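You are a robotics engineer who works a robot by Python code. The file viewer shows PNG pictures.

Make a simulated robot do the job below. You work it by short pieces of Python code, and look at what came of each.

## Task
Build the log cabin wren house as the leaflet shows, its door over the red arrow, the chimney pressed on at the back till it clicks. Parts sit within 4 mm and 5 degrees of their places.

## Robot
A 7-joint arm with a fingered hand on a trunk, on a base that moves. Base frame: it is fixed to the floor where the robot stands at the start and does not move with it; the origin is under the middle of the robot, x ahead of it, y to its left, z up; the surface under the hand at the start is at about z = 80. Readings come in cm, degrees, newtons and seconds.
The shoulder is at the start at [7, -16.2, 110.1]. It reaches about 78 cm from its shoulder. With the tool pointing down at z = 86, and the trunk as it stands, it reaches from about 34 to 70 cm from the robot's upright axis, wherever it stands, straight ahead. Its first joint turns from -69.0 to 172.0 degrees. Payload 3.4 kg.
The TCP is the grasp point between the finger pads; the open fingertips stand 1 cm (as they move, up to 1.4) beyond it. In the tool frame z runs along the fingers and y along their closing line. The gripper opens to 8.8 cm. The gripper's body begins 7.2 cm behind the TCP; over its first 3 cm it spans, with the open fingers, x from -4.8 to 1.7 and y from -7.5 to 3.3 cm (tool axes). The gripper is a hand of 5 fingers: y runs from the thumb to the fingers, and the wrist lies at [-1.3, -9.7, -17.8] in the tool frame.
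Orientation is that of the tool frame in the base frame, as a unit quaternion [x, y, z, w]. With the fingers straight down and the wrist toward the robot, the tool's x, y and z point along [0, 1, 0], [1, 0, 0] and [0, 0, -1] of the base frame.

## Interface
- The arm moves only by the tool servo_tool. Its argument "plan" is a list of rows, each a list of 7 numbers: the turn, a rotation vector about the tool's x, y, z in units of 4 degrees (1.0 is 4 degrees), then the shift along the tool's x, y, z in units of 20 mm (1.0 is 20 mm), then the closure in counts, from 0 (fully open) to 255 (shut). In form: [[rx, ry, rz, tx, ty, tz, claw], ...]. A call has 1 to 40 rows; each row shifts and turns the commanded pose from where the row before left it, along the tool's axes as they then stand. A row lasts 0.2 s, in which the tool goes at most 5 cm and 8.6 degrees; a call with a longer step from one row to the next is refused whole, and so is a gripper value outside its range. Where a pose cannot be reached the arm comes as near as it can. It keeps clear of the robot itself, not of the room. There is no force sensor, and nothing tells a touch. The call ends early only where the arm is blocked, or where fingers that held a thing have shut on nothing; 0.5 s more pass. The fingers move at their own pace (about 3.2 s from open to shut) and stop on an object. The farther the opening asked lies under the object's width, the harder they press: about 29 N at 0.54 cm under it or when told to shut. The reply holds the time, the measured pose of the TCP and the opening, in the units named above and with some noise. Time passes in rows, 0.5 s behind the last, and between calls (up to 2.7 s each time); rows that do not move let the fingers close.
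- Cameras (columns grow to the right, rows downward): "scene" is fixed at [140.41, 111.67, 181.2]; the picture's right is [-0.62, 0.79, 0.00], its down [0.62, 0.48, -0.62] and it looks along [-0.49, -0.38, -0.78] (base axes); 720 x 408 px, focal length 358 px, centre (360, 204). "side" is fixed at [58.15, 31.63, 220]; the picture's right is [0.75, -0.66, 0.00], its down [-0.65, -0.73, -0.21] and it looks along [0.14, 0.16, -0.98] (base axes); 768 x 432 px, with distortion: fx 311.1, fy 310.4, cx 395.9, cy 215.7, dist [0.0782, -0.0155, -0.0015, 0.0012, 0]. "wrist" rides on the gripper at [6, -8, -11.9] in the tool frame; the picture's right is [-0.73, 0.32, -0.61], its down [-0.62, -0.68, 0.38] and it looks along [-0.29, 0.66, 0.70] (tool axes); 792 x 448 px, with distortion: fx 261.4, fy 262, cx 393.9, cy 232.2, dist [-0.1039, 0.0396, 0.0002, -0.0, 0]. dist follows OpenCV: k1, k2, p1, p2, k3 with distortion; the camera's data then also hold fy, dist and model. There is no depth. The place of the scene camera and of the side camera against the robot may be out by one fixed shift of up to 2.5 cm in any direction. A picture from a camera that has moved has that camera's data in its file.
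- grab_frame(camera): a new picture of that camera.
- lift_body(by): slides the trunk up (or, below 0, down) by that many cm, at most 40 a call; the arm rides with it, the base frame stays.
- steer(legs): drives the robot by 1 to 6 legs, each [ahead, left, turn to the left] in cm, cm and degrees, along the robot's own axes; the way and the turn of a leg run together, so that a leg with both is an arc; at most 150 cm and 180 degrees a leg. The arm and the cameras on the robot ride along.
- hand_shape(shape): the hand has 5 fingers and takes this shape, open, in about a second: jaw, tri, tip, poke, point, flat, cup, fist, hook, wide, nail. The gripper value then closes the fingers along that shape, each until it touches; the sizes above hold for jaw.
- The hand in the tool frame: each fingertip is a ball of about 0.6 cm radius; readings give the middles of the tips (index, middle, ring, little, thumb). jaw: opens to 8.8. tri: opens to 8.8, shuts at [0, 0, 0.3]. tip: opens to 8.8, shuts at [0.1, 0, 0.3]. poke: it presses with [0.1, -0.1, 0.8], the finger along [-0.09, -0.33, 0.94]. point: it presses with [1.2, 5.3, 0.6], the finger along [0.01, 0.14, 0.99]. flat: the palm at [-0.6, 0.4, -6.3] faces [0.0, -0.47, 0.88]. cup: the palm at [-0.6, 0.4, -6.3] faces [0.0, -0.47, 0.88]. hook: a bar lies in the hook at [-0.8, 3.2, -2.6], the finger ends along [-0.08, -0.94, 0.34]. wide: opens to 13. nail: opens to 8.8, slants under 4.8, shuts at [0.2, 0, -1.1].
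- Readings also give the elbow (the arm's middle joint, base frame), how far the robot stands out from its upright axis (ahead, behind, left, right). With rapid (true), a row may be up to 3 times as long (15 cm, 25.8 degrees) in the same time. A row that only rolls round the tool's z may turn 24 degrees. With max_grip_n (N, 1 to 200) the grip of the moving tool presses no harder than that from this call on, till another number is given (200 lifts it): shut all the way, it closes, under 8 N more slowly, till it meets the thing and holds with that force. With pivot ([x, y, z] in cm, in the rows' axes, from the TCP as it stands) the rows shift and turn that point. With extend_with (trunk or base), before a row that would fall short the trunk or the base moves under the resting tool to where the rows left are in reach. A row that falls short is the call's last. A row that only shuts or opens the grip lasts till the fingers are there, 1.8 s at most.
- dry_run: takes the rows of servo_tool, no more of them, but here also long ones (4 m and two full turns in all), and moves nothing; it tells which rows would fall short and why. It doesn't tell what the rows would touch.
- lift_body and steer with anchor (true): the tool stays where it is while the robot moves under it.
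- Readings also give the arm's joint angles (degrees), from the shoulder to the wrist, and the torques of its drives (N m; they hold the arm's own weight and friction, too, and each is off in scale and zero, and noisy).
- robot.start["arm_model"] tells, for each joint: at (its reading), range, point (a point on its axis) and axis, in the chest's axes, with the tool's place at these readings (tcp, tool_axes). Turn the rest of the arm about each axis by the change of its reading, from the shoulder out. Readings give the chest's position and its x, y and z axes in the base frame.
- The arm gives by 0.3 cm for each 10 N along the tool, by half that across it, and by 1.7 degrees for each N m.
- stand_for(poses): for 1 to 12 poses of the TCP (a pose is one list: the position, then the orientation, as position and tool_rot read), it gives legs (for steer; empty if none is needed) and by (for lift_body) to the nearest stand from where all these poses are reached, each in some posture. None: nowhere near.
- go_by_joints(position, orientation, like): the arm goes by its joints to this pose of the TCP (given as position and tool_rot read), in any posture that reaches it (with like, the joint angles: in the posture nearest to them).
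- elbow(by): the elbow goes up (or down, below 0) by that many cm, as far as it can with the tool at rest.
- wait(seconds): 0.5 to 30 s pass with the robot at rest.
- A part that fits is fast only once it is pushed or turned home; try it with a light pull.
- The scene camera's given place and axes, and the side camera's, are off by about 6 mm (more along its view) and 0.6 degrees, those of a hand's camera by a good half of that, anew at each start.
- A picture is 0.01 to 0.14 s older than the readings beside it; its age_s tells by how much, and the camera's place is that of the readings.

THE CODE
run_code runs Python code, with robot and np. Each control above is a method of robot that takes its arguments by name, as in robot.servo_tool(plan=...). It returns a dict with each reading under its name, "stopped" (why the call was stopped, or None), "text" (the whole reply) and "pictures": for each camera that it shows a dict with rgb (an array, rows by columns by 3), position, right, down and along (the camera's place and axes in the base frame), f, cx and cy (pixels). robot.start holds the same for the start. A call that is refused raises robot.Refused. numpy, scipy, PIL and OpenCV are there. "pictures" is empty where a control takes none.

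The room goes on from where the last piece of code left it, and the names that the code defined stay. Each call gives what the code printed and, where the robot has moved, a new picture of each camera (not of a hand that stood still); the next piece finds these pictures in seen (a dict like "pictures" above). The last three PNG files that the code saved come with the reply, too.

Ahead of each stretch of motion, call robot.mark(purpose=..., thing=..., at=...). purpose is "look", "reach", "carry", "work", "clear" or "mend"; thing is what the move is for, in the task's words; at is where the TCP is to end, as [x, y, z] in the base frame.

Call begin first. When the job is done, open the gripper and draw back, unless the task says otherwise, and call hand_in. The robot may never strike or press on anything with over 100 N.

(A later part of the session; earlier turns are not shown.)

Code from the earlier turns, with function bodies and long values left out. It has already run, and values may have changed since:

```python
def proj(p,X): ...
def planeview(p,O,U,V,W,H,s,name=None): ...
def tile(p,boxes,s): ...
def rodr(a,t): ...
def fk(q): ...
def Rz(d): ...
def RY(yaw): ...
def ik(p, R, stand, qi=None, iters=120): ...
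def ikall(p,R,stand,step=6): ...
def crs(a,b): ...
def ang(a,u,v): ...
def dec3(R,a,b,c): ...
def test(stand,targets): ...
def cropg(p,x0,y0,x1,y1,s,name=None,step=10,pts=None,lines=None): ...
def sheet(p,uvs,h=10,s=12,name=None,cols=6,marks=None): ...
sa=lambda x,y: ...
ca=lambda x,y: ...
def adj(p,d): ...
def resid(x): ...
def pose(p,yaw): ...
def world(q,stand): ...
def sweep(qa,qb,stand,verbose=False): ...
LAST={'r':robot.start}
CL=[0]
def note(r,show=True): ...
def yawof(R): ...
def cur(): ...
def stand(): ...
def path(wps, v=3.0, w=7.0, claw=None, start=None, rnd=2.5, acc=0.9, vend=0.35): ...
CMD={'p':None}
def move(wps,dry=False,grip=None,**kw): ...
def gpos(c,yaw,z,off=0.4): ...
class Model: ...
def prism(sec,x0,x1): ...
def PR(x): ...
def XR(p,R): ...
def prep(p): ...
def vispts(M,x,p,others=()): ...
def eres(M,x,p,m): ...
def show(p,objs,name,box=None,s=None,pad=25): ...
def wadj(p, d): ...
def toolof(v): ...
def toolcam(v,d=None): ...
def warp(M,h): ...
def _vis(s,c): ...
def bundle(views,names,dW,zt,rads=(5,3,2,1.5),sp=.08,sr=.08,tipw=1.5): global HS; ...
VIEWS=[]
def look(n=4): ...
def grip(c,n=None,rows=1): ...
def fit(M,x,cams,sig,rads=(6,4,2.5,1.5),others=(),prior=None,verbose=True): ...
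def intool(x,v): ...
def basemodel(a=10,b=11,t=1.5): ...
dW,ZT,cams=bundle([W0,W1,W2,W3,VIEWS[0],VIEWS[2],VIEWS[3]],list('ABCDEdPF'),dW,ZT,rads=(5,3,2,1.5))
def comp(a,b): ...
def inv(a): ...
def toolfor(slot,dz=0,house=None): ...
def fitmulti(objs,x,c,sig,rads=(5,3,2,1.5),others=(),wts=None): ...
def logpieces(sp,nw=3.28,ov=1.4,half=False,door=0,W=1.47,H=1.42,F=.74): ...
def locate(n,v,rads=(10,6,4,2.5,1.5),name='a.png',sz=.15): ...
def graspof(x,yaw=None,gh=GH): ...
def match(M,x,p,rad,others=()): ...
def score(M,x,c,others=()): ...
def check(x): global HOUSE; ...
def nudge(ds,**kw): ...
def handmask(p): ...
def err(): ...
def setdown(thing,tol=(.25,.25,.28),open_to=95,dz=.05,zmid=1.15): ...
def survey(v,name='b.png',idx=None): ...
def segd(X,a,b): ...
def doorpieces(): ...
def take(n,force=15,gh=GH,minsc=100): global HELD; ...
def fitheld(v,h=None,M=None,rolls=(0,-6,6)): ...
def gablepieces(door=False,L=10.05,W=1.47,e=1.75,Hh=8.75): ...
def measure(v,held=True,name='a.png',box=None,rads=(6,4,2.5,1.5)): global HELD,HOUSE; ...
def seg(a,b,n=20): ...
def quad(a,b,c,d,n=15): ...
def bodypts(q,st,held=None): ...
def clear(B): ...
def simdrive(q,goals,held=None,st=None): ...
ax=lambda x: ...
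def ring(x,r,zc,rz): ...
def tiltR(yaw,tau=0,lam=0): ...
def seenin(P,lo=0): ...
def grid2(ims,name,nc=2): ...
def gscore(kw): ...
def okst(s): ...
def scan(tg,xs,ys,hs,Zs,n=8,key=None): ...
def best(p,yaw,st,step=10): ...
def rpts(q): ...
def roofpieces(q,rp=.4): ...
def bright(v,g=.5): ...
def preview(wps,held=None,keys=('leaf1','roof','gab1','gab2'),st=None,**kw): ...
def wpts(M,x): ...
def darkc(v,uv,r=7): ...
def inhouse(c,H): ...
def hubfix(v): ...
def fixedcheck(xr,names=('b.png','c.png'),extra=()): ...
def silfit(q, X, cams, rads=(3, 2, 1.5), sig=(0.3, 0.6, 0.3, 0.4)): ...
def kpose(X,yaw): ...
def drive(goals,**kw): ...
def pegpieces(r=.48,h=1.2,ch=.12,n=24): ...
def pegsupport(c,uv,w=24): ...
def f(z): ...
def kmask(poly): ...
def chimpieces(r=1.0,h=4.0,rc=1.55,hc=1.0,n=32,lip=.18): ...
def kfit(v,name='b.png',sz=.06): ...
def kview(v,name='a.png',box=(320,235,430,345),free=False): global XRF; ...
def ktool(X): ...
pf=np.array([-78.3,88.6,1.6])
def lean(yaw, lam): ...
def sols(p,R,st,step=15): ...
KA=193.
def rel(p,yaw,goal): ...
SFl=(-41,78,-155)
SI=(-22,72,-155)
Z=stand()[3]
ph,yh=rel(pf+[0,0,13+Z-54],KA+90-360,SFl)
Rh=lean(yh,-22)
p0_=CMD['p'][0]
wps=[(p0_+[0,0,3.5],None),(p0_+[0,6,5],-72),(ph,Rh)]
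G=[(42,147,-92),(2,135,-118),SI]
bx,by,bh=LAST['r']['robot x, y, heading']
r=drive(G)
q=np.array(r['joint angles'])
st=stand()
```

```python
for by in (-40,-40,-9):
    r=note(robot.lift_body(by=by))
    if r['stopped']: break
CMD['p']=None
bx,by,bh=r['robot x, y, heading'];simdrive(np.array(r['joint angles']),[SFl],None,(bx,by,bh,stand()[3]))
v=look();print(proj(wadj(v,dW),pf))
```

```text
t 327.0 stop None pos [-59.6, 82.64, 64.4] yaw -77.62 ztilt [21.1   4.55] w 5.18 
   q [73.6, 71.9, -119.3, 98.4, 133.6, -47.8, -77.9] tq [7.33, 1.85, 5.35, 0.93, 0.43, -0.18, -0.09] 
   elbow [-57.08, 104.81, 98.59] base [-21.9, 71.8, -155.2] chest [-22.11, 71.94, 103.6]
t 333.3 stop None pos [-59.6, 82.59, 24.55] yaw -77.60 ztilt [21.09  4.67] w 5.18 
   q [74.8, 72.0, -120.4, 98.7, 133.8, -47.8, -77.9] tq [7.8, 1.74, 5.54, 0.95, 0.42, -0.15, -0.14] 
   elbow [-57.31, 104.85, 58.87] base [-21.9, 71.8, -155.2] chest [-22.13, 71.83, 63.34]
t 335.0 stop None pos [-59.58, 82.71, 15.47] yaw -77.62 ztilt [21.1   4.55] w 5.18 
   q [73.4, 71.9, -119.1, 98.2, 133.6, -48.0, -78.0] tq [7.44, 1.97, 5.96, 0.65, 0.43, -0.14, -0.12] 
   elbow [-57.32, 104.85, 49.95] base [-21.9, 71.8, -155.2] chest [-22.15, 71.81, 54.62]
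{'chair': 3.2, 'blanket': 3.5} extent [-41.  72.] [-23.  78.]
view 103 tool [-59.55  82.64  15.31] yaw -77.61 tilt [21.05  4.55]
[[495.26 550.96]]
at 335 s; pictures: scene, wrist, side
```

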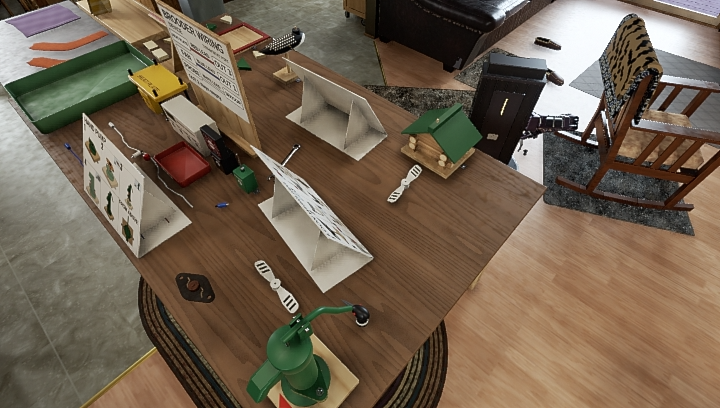

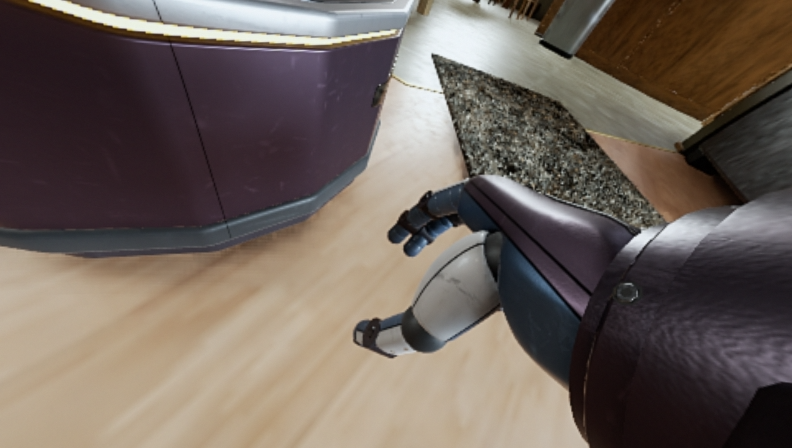

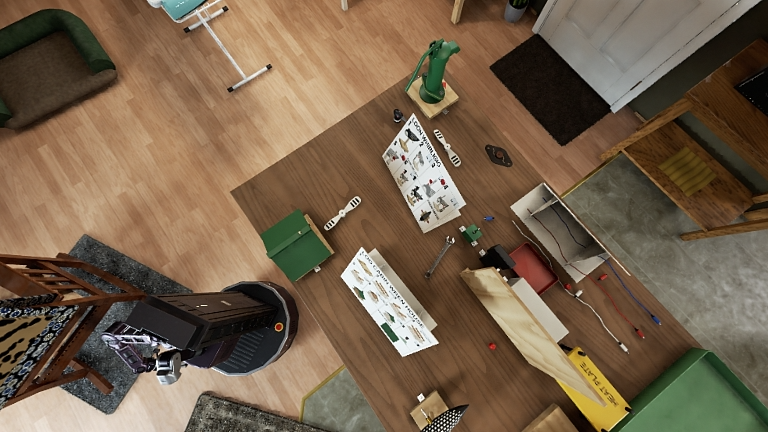

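```python
r=drive([(-41,75.5,-156)])
v=look(8);c=wadj(v,dW)
print({k:round(a,1) for k,a in clear(bodypts(np.array(r['joint angles']),stand())).items() if a<15})
# lying pose: model z = axis from base to cap
def lying(bx,by,az,z0=0):
    el=np.arctan2(.5,3.8);a=np.array([np.cos(np.radians(az))*np.cos(el),np.sin(np.radians(az))*np.cos(el),np.sin(el)]);return np.array([bx,by,z0+1.08*np.cos(el)]),a
CHL=Model([p_[:,[2,0,1]] for p_ in chimpieces(1.08,3.8,1.58,1.1)],ds=.08)   # axis along model x
xl=np.array([-76.4,88.7,1.07,193,-7.5,0]);print(PR(xl)[1][:,0])
show(c,[(CHL,xl)],'a.png',pad=45)
```

```text
legs [[15.9, -11.3, -0.8]]
t 336.8 stop None pos [-78.7, 87.52, 15.5] yaw -78.57 ztilt [21.06  4.15] w 5.18 
   q [73.4, 71.8, -119.1, 98.1, 133.6, -47.9, -78.1] tq [7.45, 1.94, 5.75, 0.83, 0.41, -0.24, -0.1] 
   elbow [-75.79, 109.44, 49.72] base [-41.4, 75.65, -156.3] chest [-41.28, 75.91, 54.62]
view 104 tool [-78.57  87.45  15.37] yaw -78.49 tilt [21.09  4.39]
{'chair': np.float64(4.6), 'blanket': np.float64(3.9)}
[-0.97 -0.22  0.13]
at 337 s; pictures: scene, wrist, side, a.png
```

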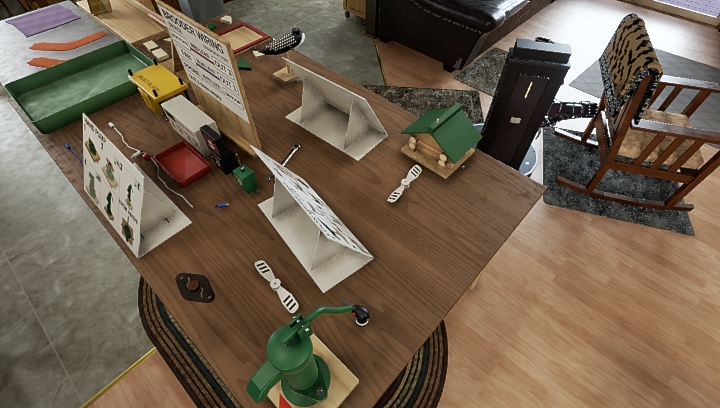

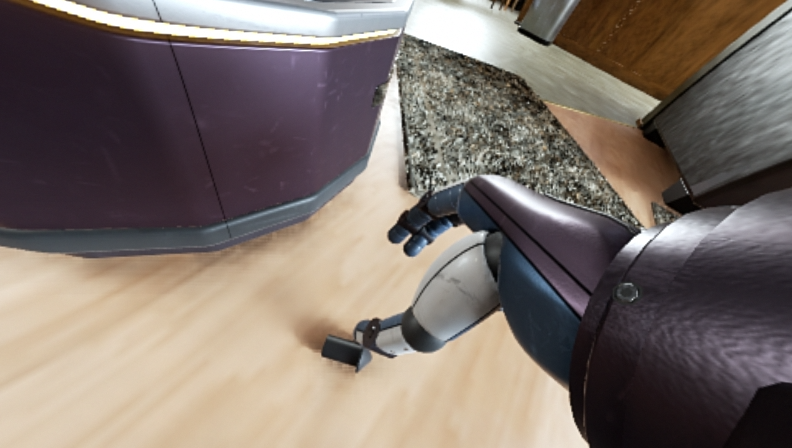

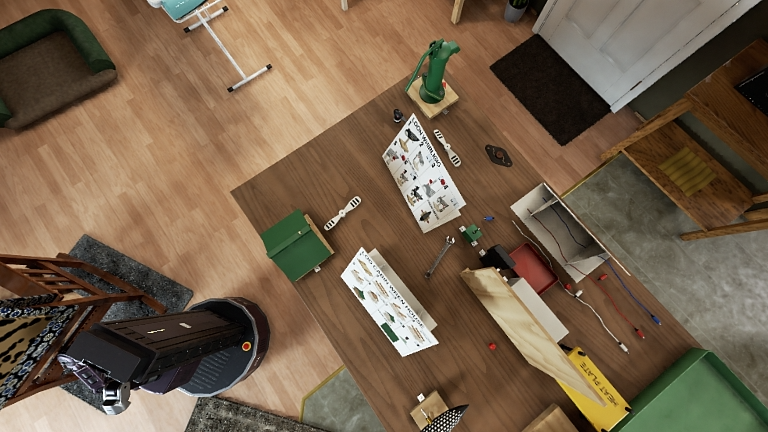

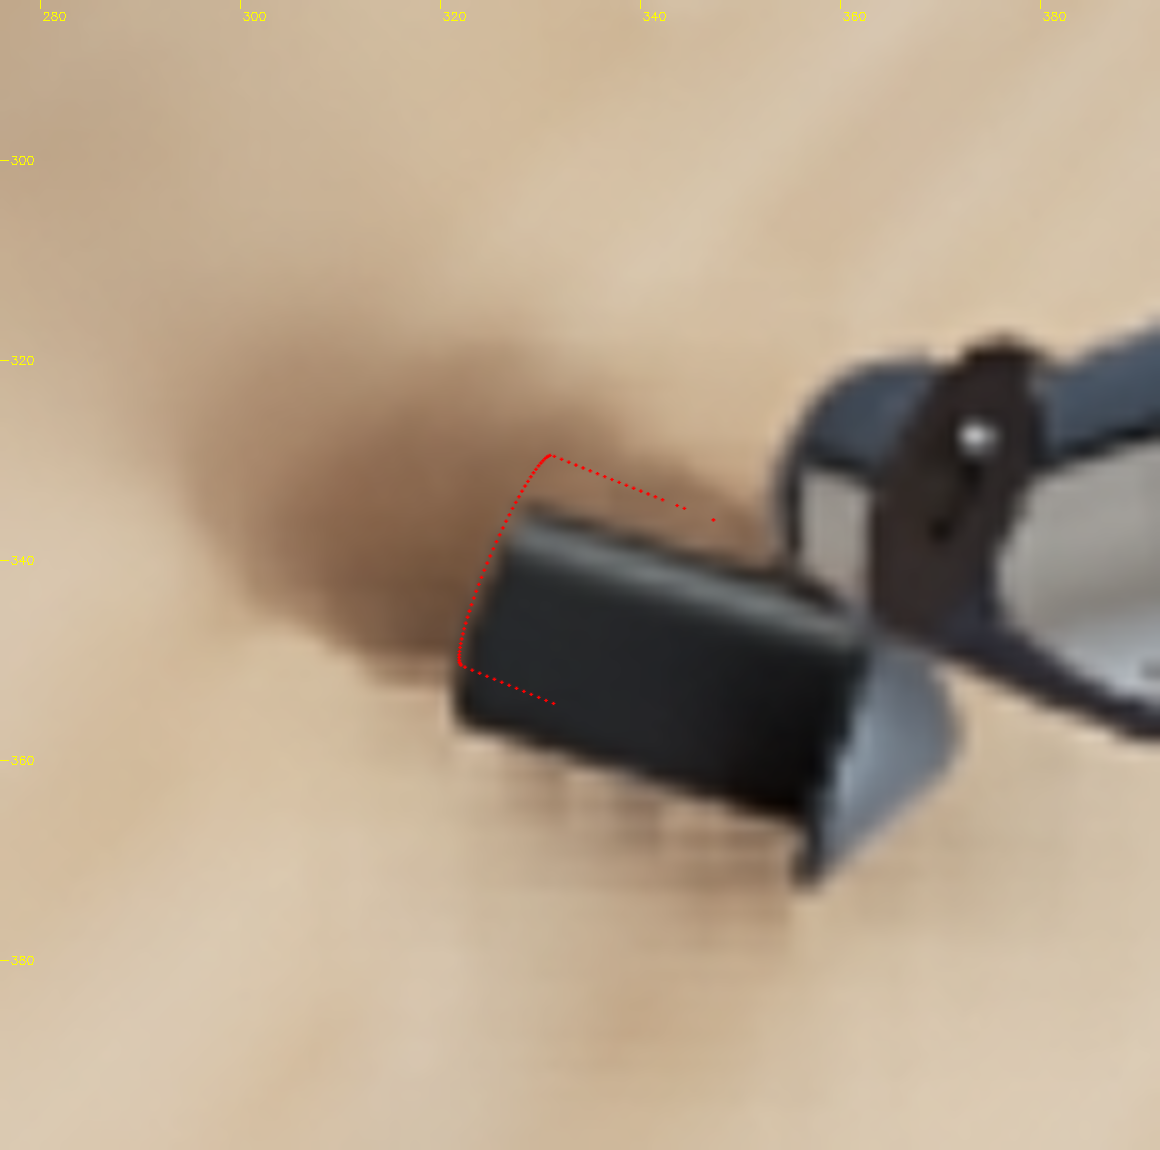

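```python
OM=kmask([[(351,335),(355,322),(375,314),(402,308),(411,298),(424,270),(404,258),(386,243),(386,230),(405,210),(470,170),(791,170),(791,447),(560,447),(500,310),(435,355),(392,361),(360,349),(352,342)]])
def ocam(v): c=prep(wadj(v,dW));c['m']=OM;return c
c=ocam(VIEWS[104]);xl=np.array([-76.4,89.2,1.07,197,-7.5,0]);res=[]
for h_ in (3.5,3.6,3.7,3.8):
    for hc in (1.1,1.25,1.4):
        M=Model([p_[:,[2,0,1]] for p_ in chimpieces(1.08,h_,1.58,hc,lip=.15)],ds=.08)
        x=fit(M,xl,c,[1,1,.05,10,.3,.01],rads=(4,2.5,1.5),verbose=False);m=match(M,x,c,2);res.append((np.abs(eres(M,x,c,m)).sum()/m[3].sum(),h_,hc,x,M))
res.sort(key=lambda a:a[0])
for a in res[:4]: print(a[:4])
_,h_,hc,xl,CHL=res[0];CHIM=Model(chimpieces(1.08,h_,1.58,hc,lip=.15),ds=.08);KH=h_+hc
show(c,[(CHL,xl)],'a.png',pad=20)
def floorgrasp(xl,lam=22,s=2.05):
    t,R=PR(xl);g=t+R[:,0]*s;Rt=lean(xl[3]+90,-lam);return g-Rt@[0,-.1,.22],Rt
pg,Rg=floorgrasp(xl);print(pg,yawof(Rg))
preview([(pg+[0,0,5],Rg),(pg,Rg)],keys=('chair','blanket'),v=2);move([(pg+[0,0,5],Rg),(pg,Rg)],dry=True)
```

```text
(np.float64(0.3335612045382793), 3.6, 1.25, array([-76.6 ,  89.17,   1.09, 197.24,  -7.54,   0.  ]))
(np.float64(0.3697544974215562), 3.8, 1.1, array([-76.57,  89.19,   1.07, 198.09,  -7.43,   0.  ]))
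(np.float64(0.4076280204369793), 3.6, 1.4, array([-76.58,  89.18,   1.08, 197.65,  -7.48,   0.  ]))
(np.float64(0.4336566288444021), 3.7, 1.1, array([-76.62,  89.18,   1.11, 197.74,  -7.44,   0.  ]))
[-78.59  88.45   1.57] -72.75928108914621
[-79.  88.  15.] -78 m 31 120 [  66.   72. -111.   97.  131.  -50.  -78.] [4.8, 5.0]
[-79.  88.  11.] -76 m 30 120 [  56.   68. -104.   90.  131.  -51.  -83.] [6.3, 7.7]
[-79.  88.   8.] -73 m 28 120 [ 49.  63. -99.  81. 131. -53. -89.] [8.1, 10.9]
[-79.  88.   4.] -73 m 27 120 [ 43.  57. -95.  71. 132. -54. -94.] [7.6, 14.1]
[-79.  88.   2.] -73 m 26 120 [ 40.  53. -94.  64. 133. -55. -98.] [6.6, 16.0]
[-79.  88.   2.] -73 m 26 120 [ 40.  53. -94.  64. 133. -55. -98.] [6.6, 16.0]
8 every row is in reach
fingertips at the last pose, as now bent (base frame): [[-76.7, 85.6, 1.8], [-78.1, 85.2, 1.3], [-82.2, 88.0, 5.4], [-83.3, 87.8, 5.5], [-79.5, 91.8, 1.6]]
at 337 s; pictures: scene, wrist, side, a.png
```

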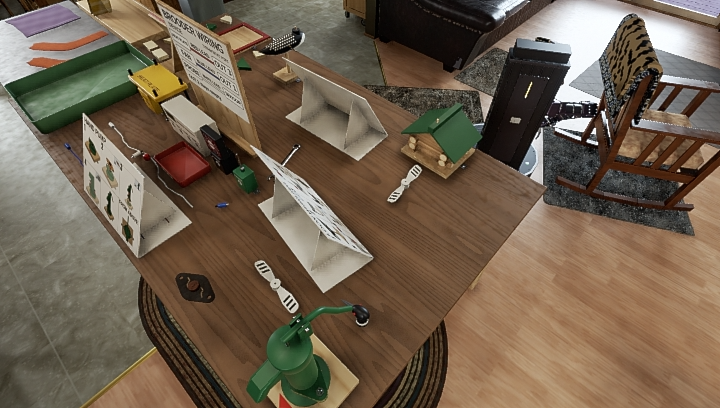

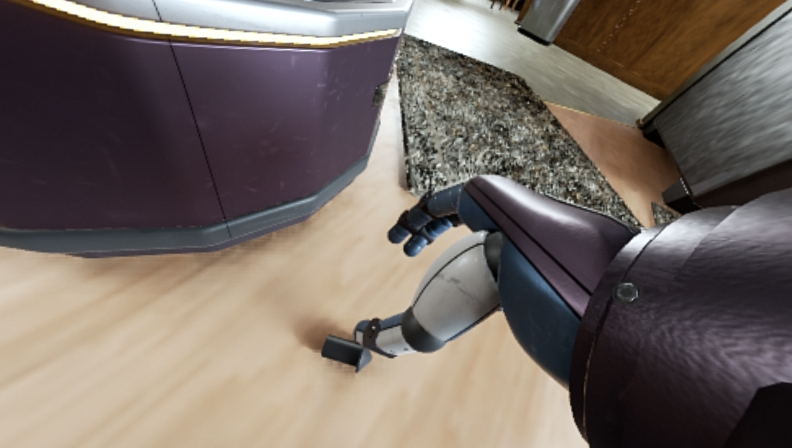

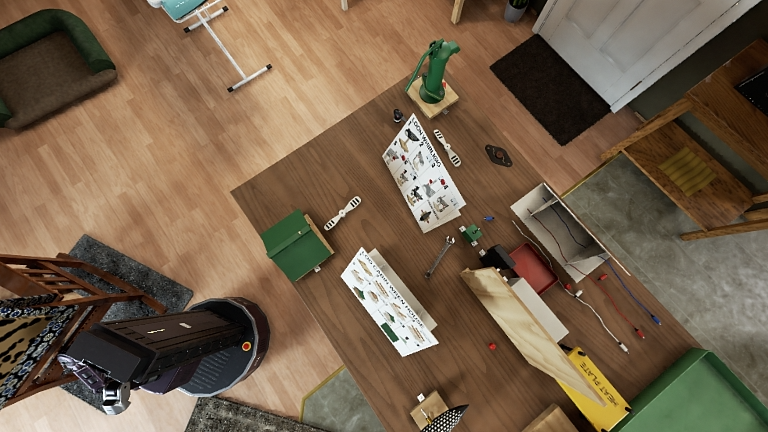

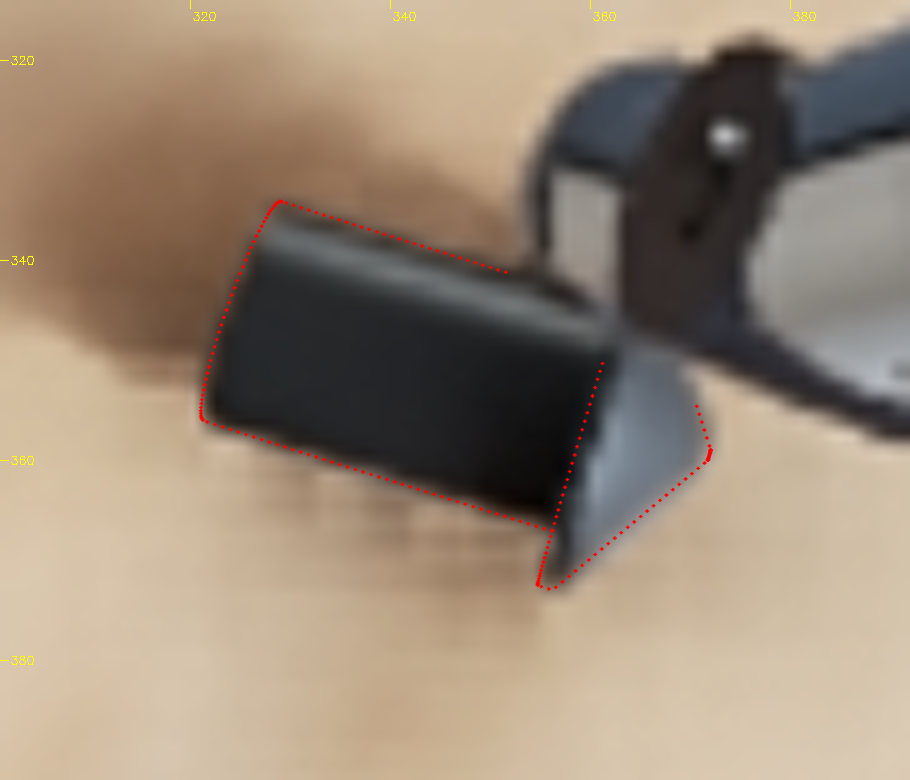

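```python
pg,Rg=floorgrasp(xl,s=1.95)
robot.mark(purpose='mend',thing='chimney',at=pg.tolist())
r=move([(pg+[0,0,7],Rg),(pg+[0,0,3.2],Rg)],v=2,acc=.5,rnd=1.5,vend=.25)
v=look(8);c=ocam(v);xl=fit(CHL,xl,c,[1,1,.1,10,.3,.01],rads=(6,4,2.5,1.5));show(c,[(CHL,xl)],'a.png',pad=35)
print(fit(CHL,xl,[c,ocam(VIEWS[104])],[1,1,1,10,.3,.01],rads=(4,2.5,1.5)))
```

```text
t 339.6 stop None pos [-78.39, 88.6, 4.98] yaw -73.02 ztilt [20.66  6.27] w 5.18 
   q [53.7, 58.2, -112.1, 74.8, 141.8, -49.3, -98.2] tq [8.59, 4.98, 4.32, 0.98, 0.22, -0.33, -0.08] 
   elbow [-77.62, 104.59, 42.86] base [-41.4, 75.65, -156.3] chest [-41.28, 75.9, 54.62]
view 105 tool [-78.32  88.54   4.88] yaw -72.98 tilt [20.65  6.17]
fit [-76.58  89.11   1.18 198.28  -7.76   0.  ] sd [0.01 0.04 0.06 0.49 0.29 0.01] n [162] rms 0.28
fit [-76.64  89.28   1.54 198.11  -7.59   0.  ] sd [0.01 0.02 0.05 0.38 0.29 0.01] n [141, 206] rms 0.34
[-76.64  89.28   1.54 198.11  -7.59   0.  ]
at 340 s; pictures: scene, wrist, side, a.png
```

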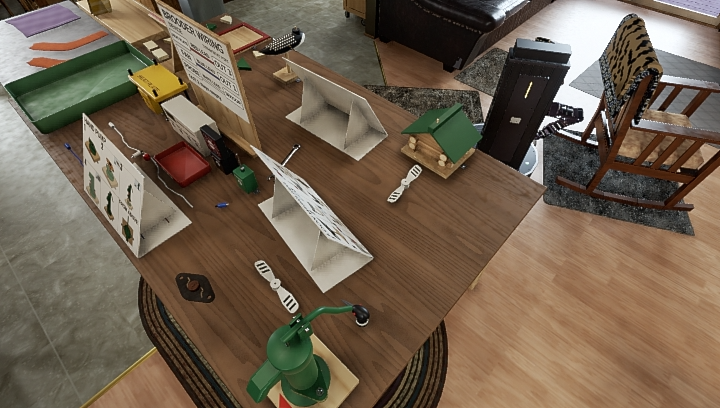

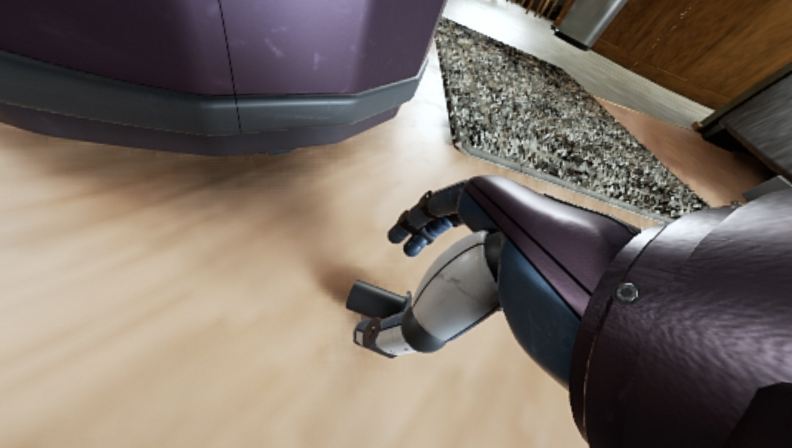

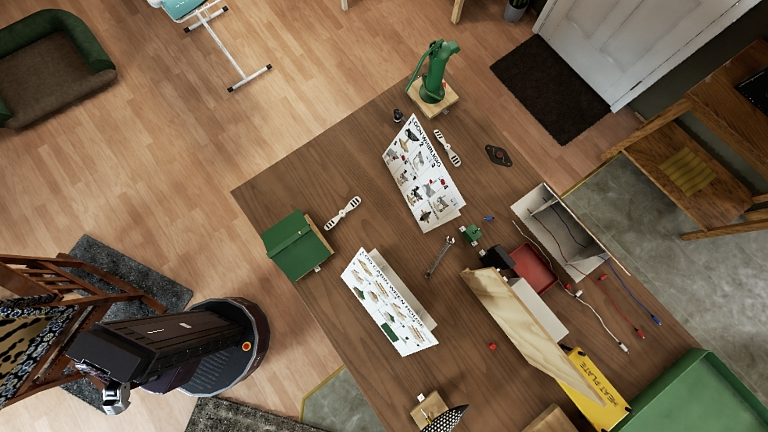

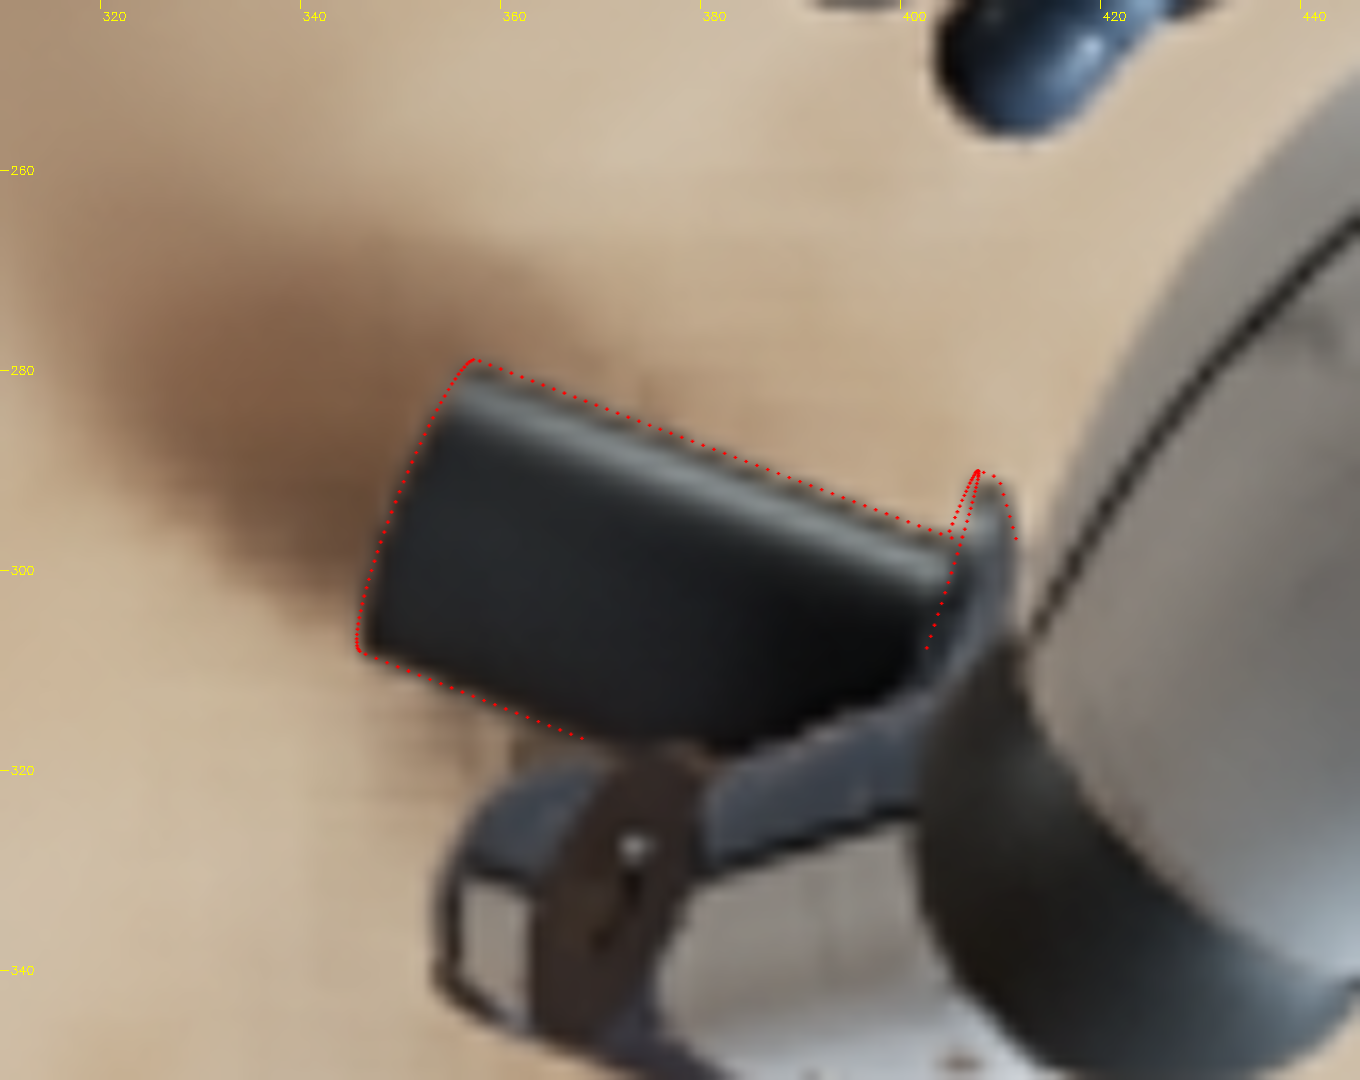

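```python
pg,Rg=floorgrasp(xl,s=1.95)
r=move([(pg+[0,0,1.5],Rg),(pg,Rg)],v=.8,acc=.3,rnd=.5,vend=.15,w=3)
v=look(8);c=ocam(v);xl=fit(CHL,xl,c,[1,1,.1,10,.3,.01],rads=(6,4,2.5,1.5));show(c,[(CHL,xl)],'a.png',pad=45)
hl=XR(*intool(xl,v));print(hl,'axis at grasp',PR(comp(hl,[1.95,0,0,0,0,0]))[0])
```

```text
t 341.2 stop None pos [-78.66, 88.47, 1.73] yaw -71.61 ztilt [20.65  6.76] w 5.18 
   q [46.4, 52.6, -105.5, 64.5, 140.7, -52.7, -101.8] tq [9.32, 5.79, 4.0, 0.71, 0.16, -0.3, -0.02] 
   elbow [-76.5, 102.53, 39.7] base [-41.4, 75.65, -156.3] chest [-41.44, 75.91, 54.75]
view 106 tool [-78.55  88.33   1.77] yaw -71.54 tilt [20.55  6.79]
fit [-76.63  89.14   1.25 198.24  -7.96   0.  ] sd [0.02 0.03 0.05 0.43 0.29 0.01] n [161] rms 0.30
[   1.73   -0.16    1.26 -179.75   30.15 -179.98] axis at grasp [ 0.04 -0.17  0.28]
at 341 s; pictures: scene, wrist, side, a.png
```

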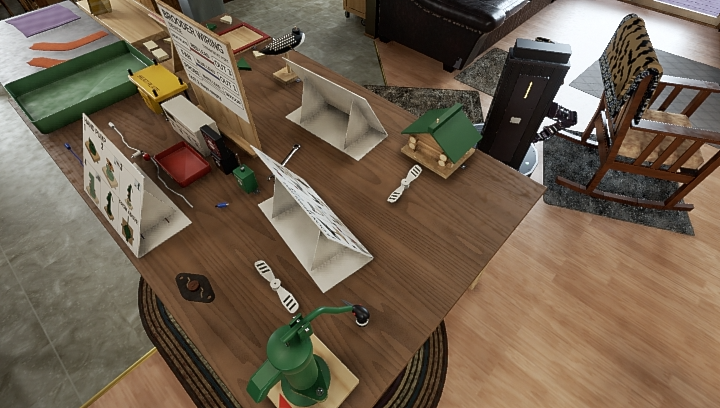

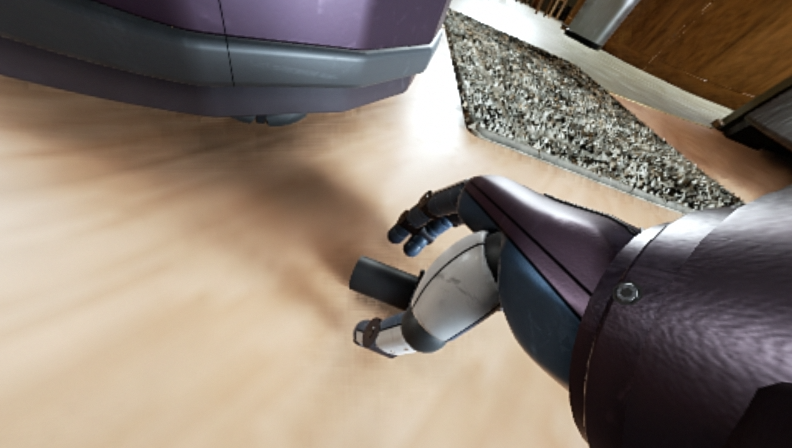

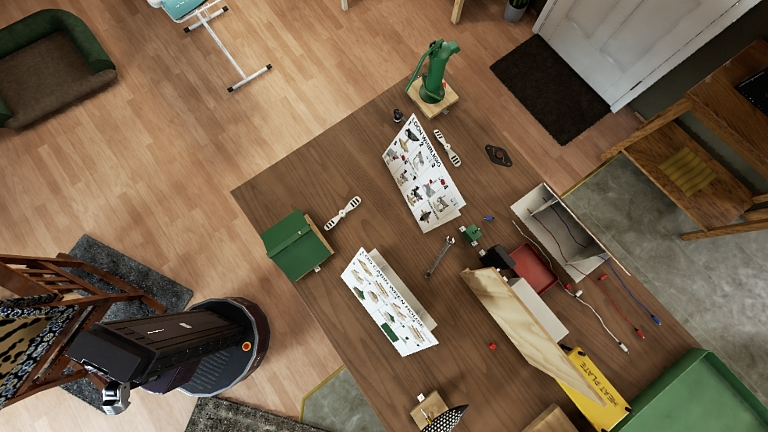

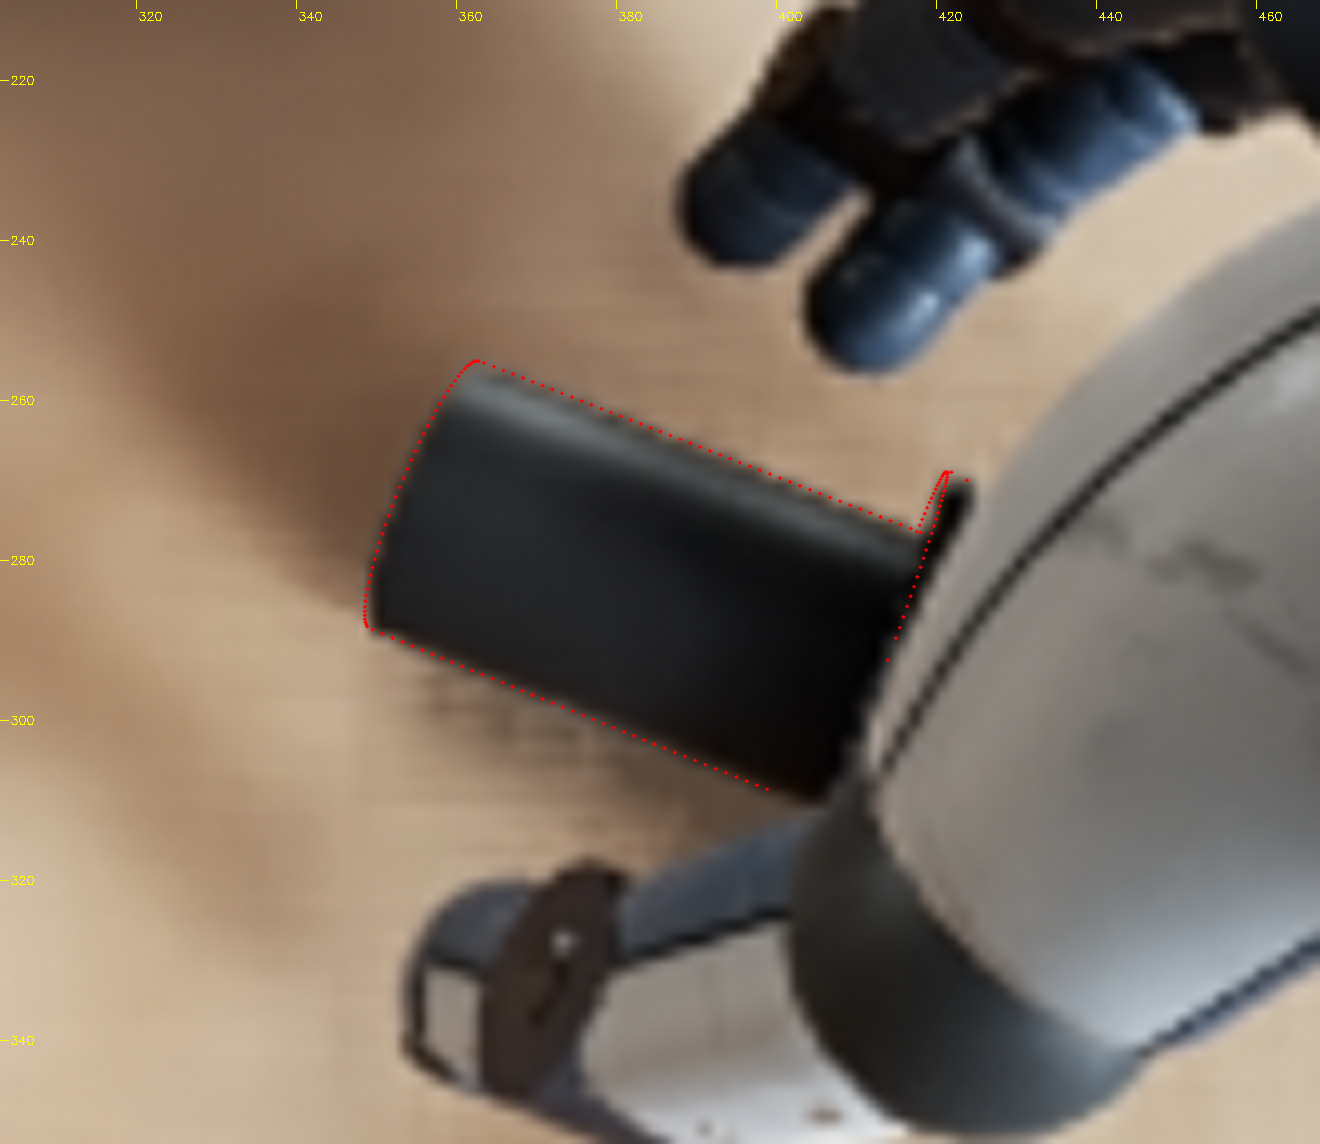

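```python
Q=CMD['p'][1];dn=Q.T@[0,0,-.1]/2
r=note(robot.servo_tool(plan=[[0,0,0,*map(float,dn),110],[0,0,0,0,0,0,255],[0,0,0,0,0,0,255]],max_grip_n=6));CL[0]=255;print(r['fingertips'])
v=look(8);cropg(bright(v,.7),335,215,445,335,10,'a.png',10,pts=vispts(CHL,hl,dict(prep(toolcam(v)),m=OM))[1][::4])
```

```text
t 343.9 stop None pos [-78.69, 88.47, 1.7] yaw -71.61 ztilt [20.55  6.75] w 1.62 
   q [46.4, 52.5, -105.5, 64.4, 140.8, -52.7, -101.8] tq [9.2, 5.39, 3.79, 0.62, 0.19, -0.4, -0.09] 
   elbow [-77.31, 102.63, 39.74] base [-41.4, 75.65, -156.3] chest [-41.44, 75.91, 54.74]
[[0.82, 1.21, 0.24], [-0.66, 1.29, 0.35], [-2.12, -0.65, -5.23], [-2.89, -0.68, -5.75], [-0.05, -1.7, 0.21]]
view 107 tool [-78.57  88.33   1.74] yaw -71.57 tilt [20.5   6.77]
at 344 s; pictures: scene, wrist, side, a.png
```

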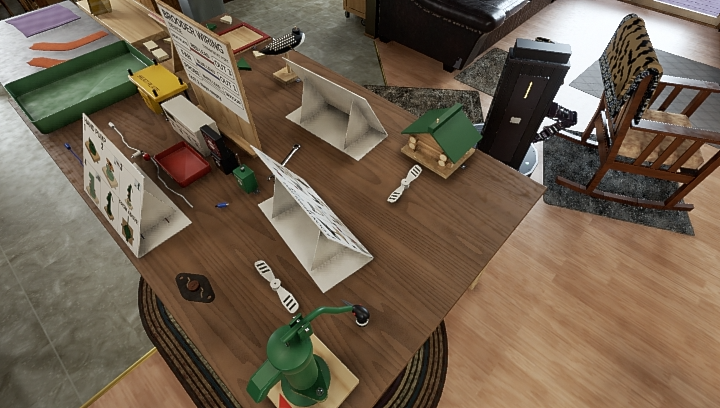

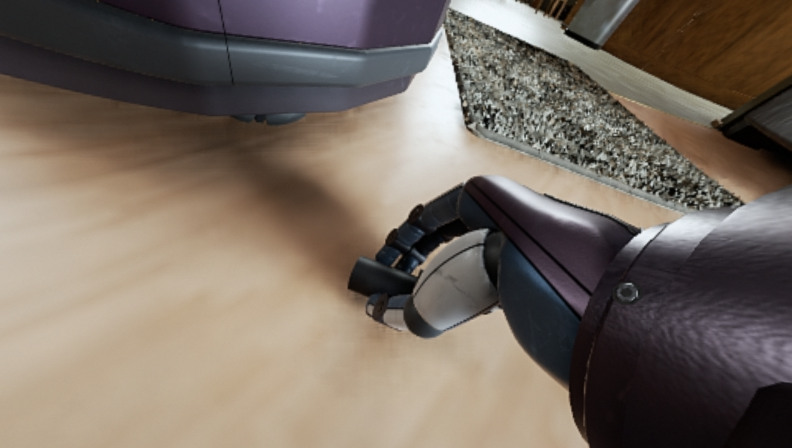

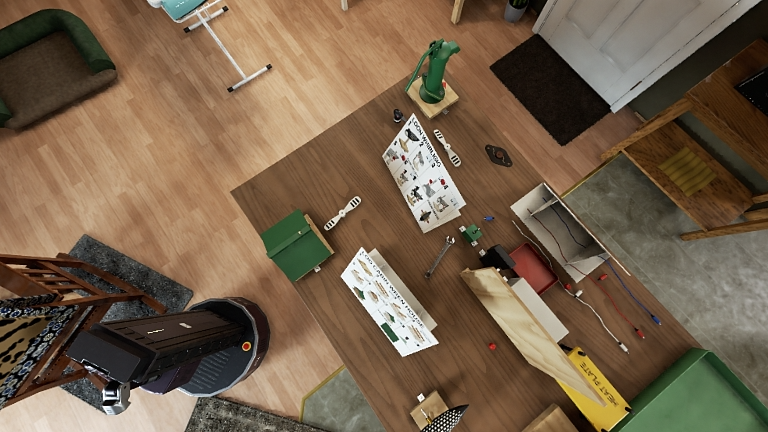

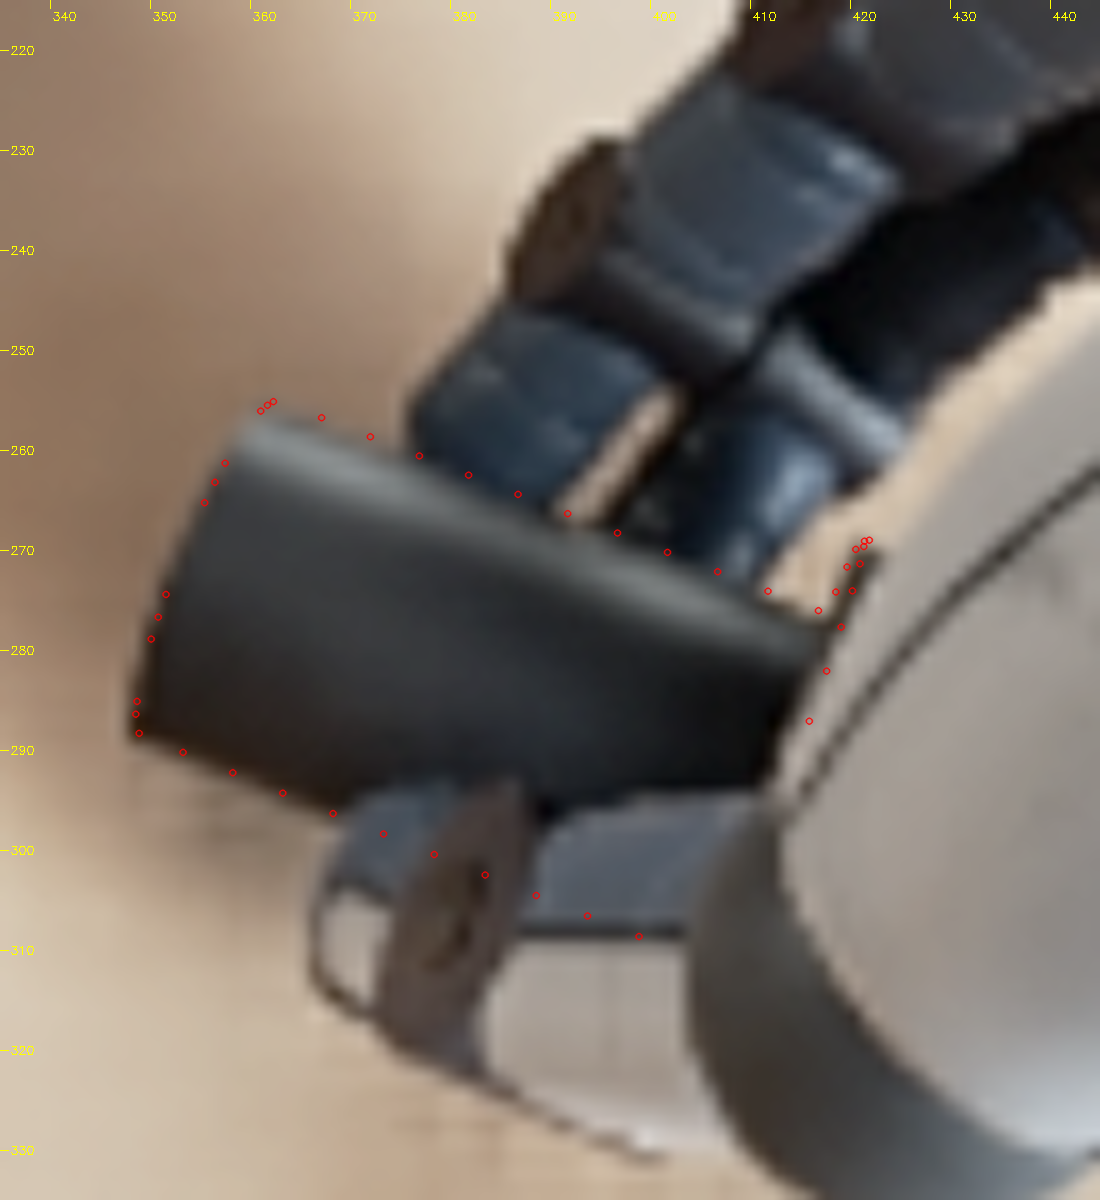

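```python
CHL=Model([p_[:,[2,0,1]] for p_ in chimpieces(1.08,3.7,1.55,1.15,lip=.15)],ds=.08);CHIM=Model(chimpieces(1.08,3.7,1.55,1.15,lip=.15),ds=.08);KH=4.85
LM=kmask([[(362,304),(367,294),(378,289),(410,291),(414,282),(424,266),(470,230),(470,340),(360,340)]])
def lfit(v,name='b.png',h=None):
    c=prep(toolcam(v));c['m']=LM
    h=fit(CHL,hl if h is None else h,c,[.3,.15,.15,3,3,.01],rads=(5,3,2,1.5,1.5));print('axis at grasp',PR(comp(h,[1.95,0,0,0,0,0]))[0],'score',score(CHL,h,c));show(bright(c,.7),[(CHL,h)],name,box=(330,235,440,325));return h
h107=lfit(VIEWS[107],None)
p0_=CMD['p'][0]
r=move([(p0_+[0,0,4],None),(p0_+[0,-1.5,13],None)],v=2,acc=.4,vend=.25)
v=look();h=lfit(v);print(r['fingertips'])
if not r['stopped'] and np.abs(h-h107)[:3].max()<.2:
    r=drive([(-22,70,-145)])
    q=np.array(r['joint angles']);st=stand()
    print([round(min(c['chair'],c['blanket']),1) for c in [clear(bodypts(q,st[:3]+(z,))) for z in (54,62,70,85,100,112,125)]])
```

```text
fit [   1.63   -0.07    1.64 -180.28   31.68 -179.98] sd [0.04 0.05 0.07 0.72 1.04 0.01] n [134] rms 0.33
axis at grasp [-0.03 -0.06  0.61] score 100.00593934501245
t 346.4 stop None pos [-78.58, 86.92, 14.69] yaw -71.62 ztilt [20.36  6.6 ] w 1.62 
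   q [65.4, 69.4, -108.7, 96.0, 128.0, -53.7, -78.2] tq [8.1, 3.56, 5.7, 1.43, 0.44, -0.3, -0.13] 
   elbow [-76.49, 108.37, 48.25] base [-41.4, 75.65, -156.3] chest [-41.41, 75.9, 54.56]
view 108 tool [-78.6   87.06  14.62] yaw -71.53 tilt [20.37  6.75]
fit [   1.73   -0.21    1.26 -177.12   30.04 -179.98] sd [0.04 0.06 0.09 1.44 1.72 0.01] n [102] rms 0.36
axis at grasp [ 0.05 -0.29  0.28] score 83.2714214033527
[[0.82, 1.21, 0.24], [-0.78, 1.31, 0.32], [-2.1, -0.39, -5.49], [-3.06, -0.52, -5.92], [-0.05, -1.7, 0.21]]
at 346 s; pictures: scene, wrist, side, b.png
```

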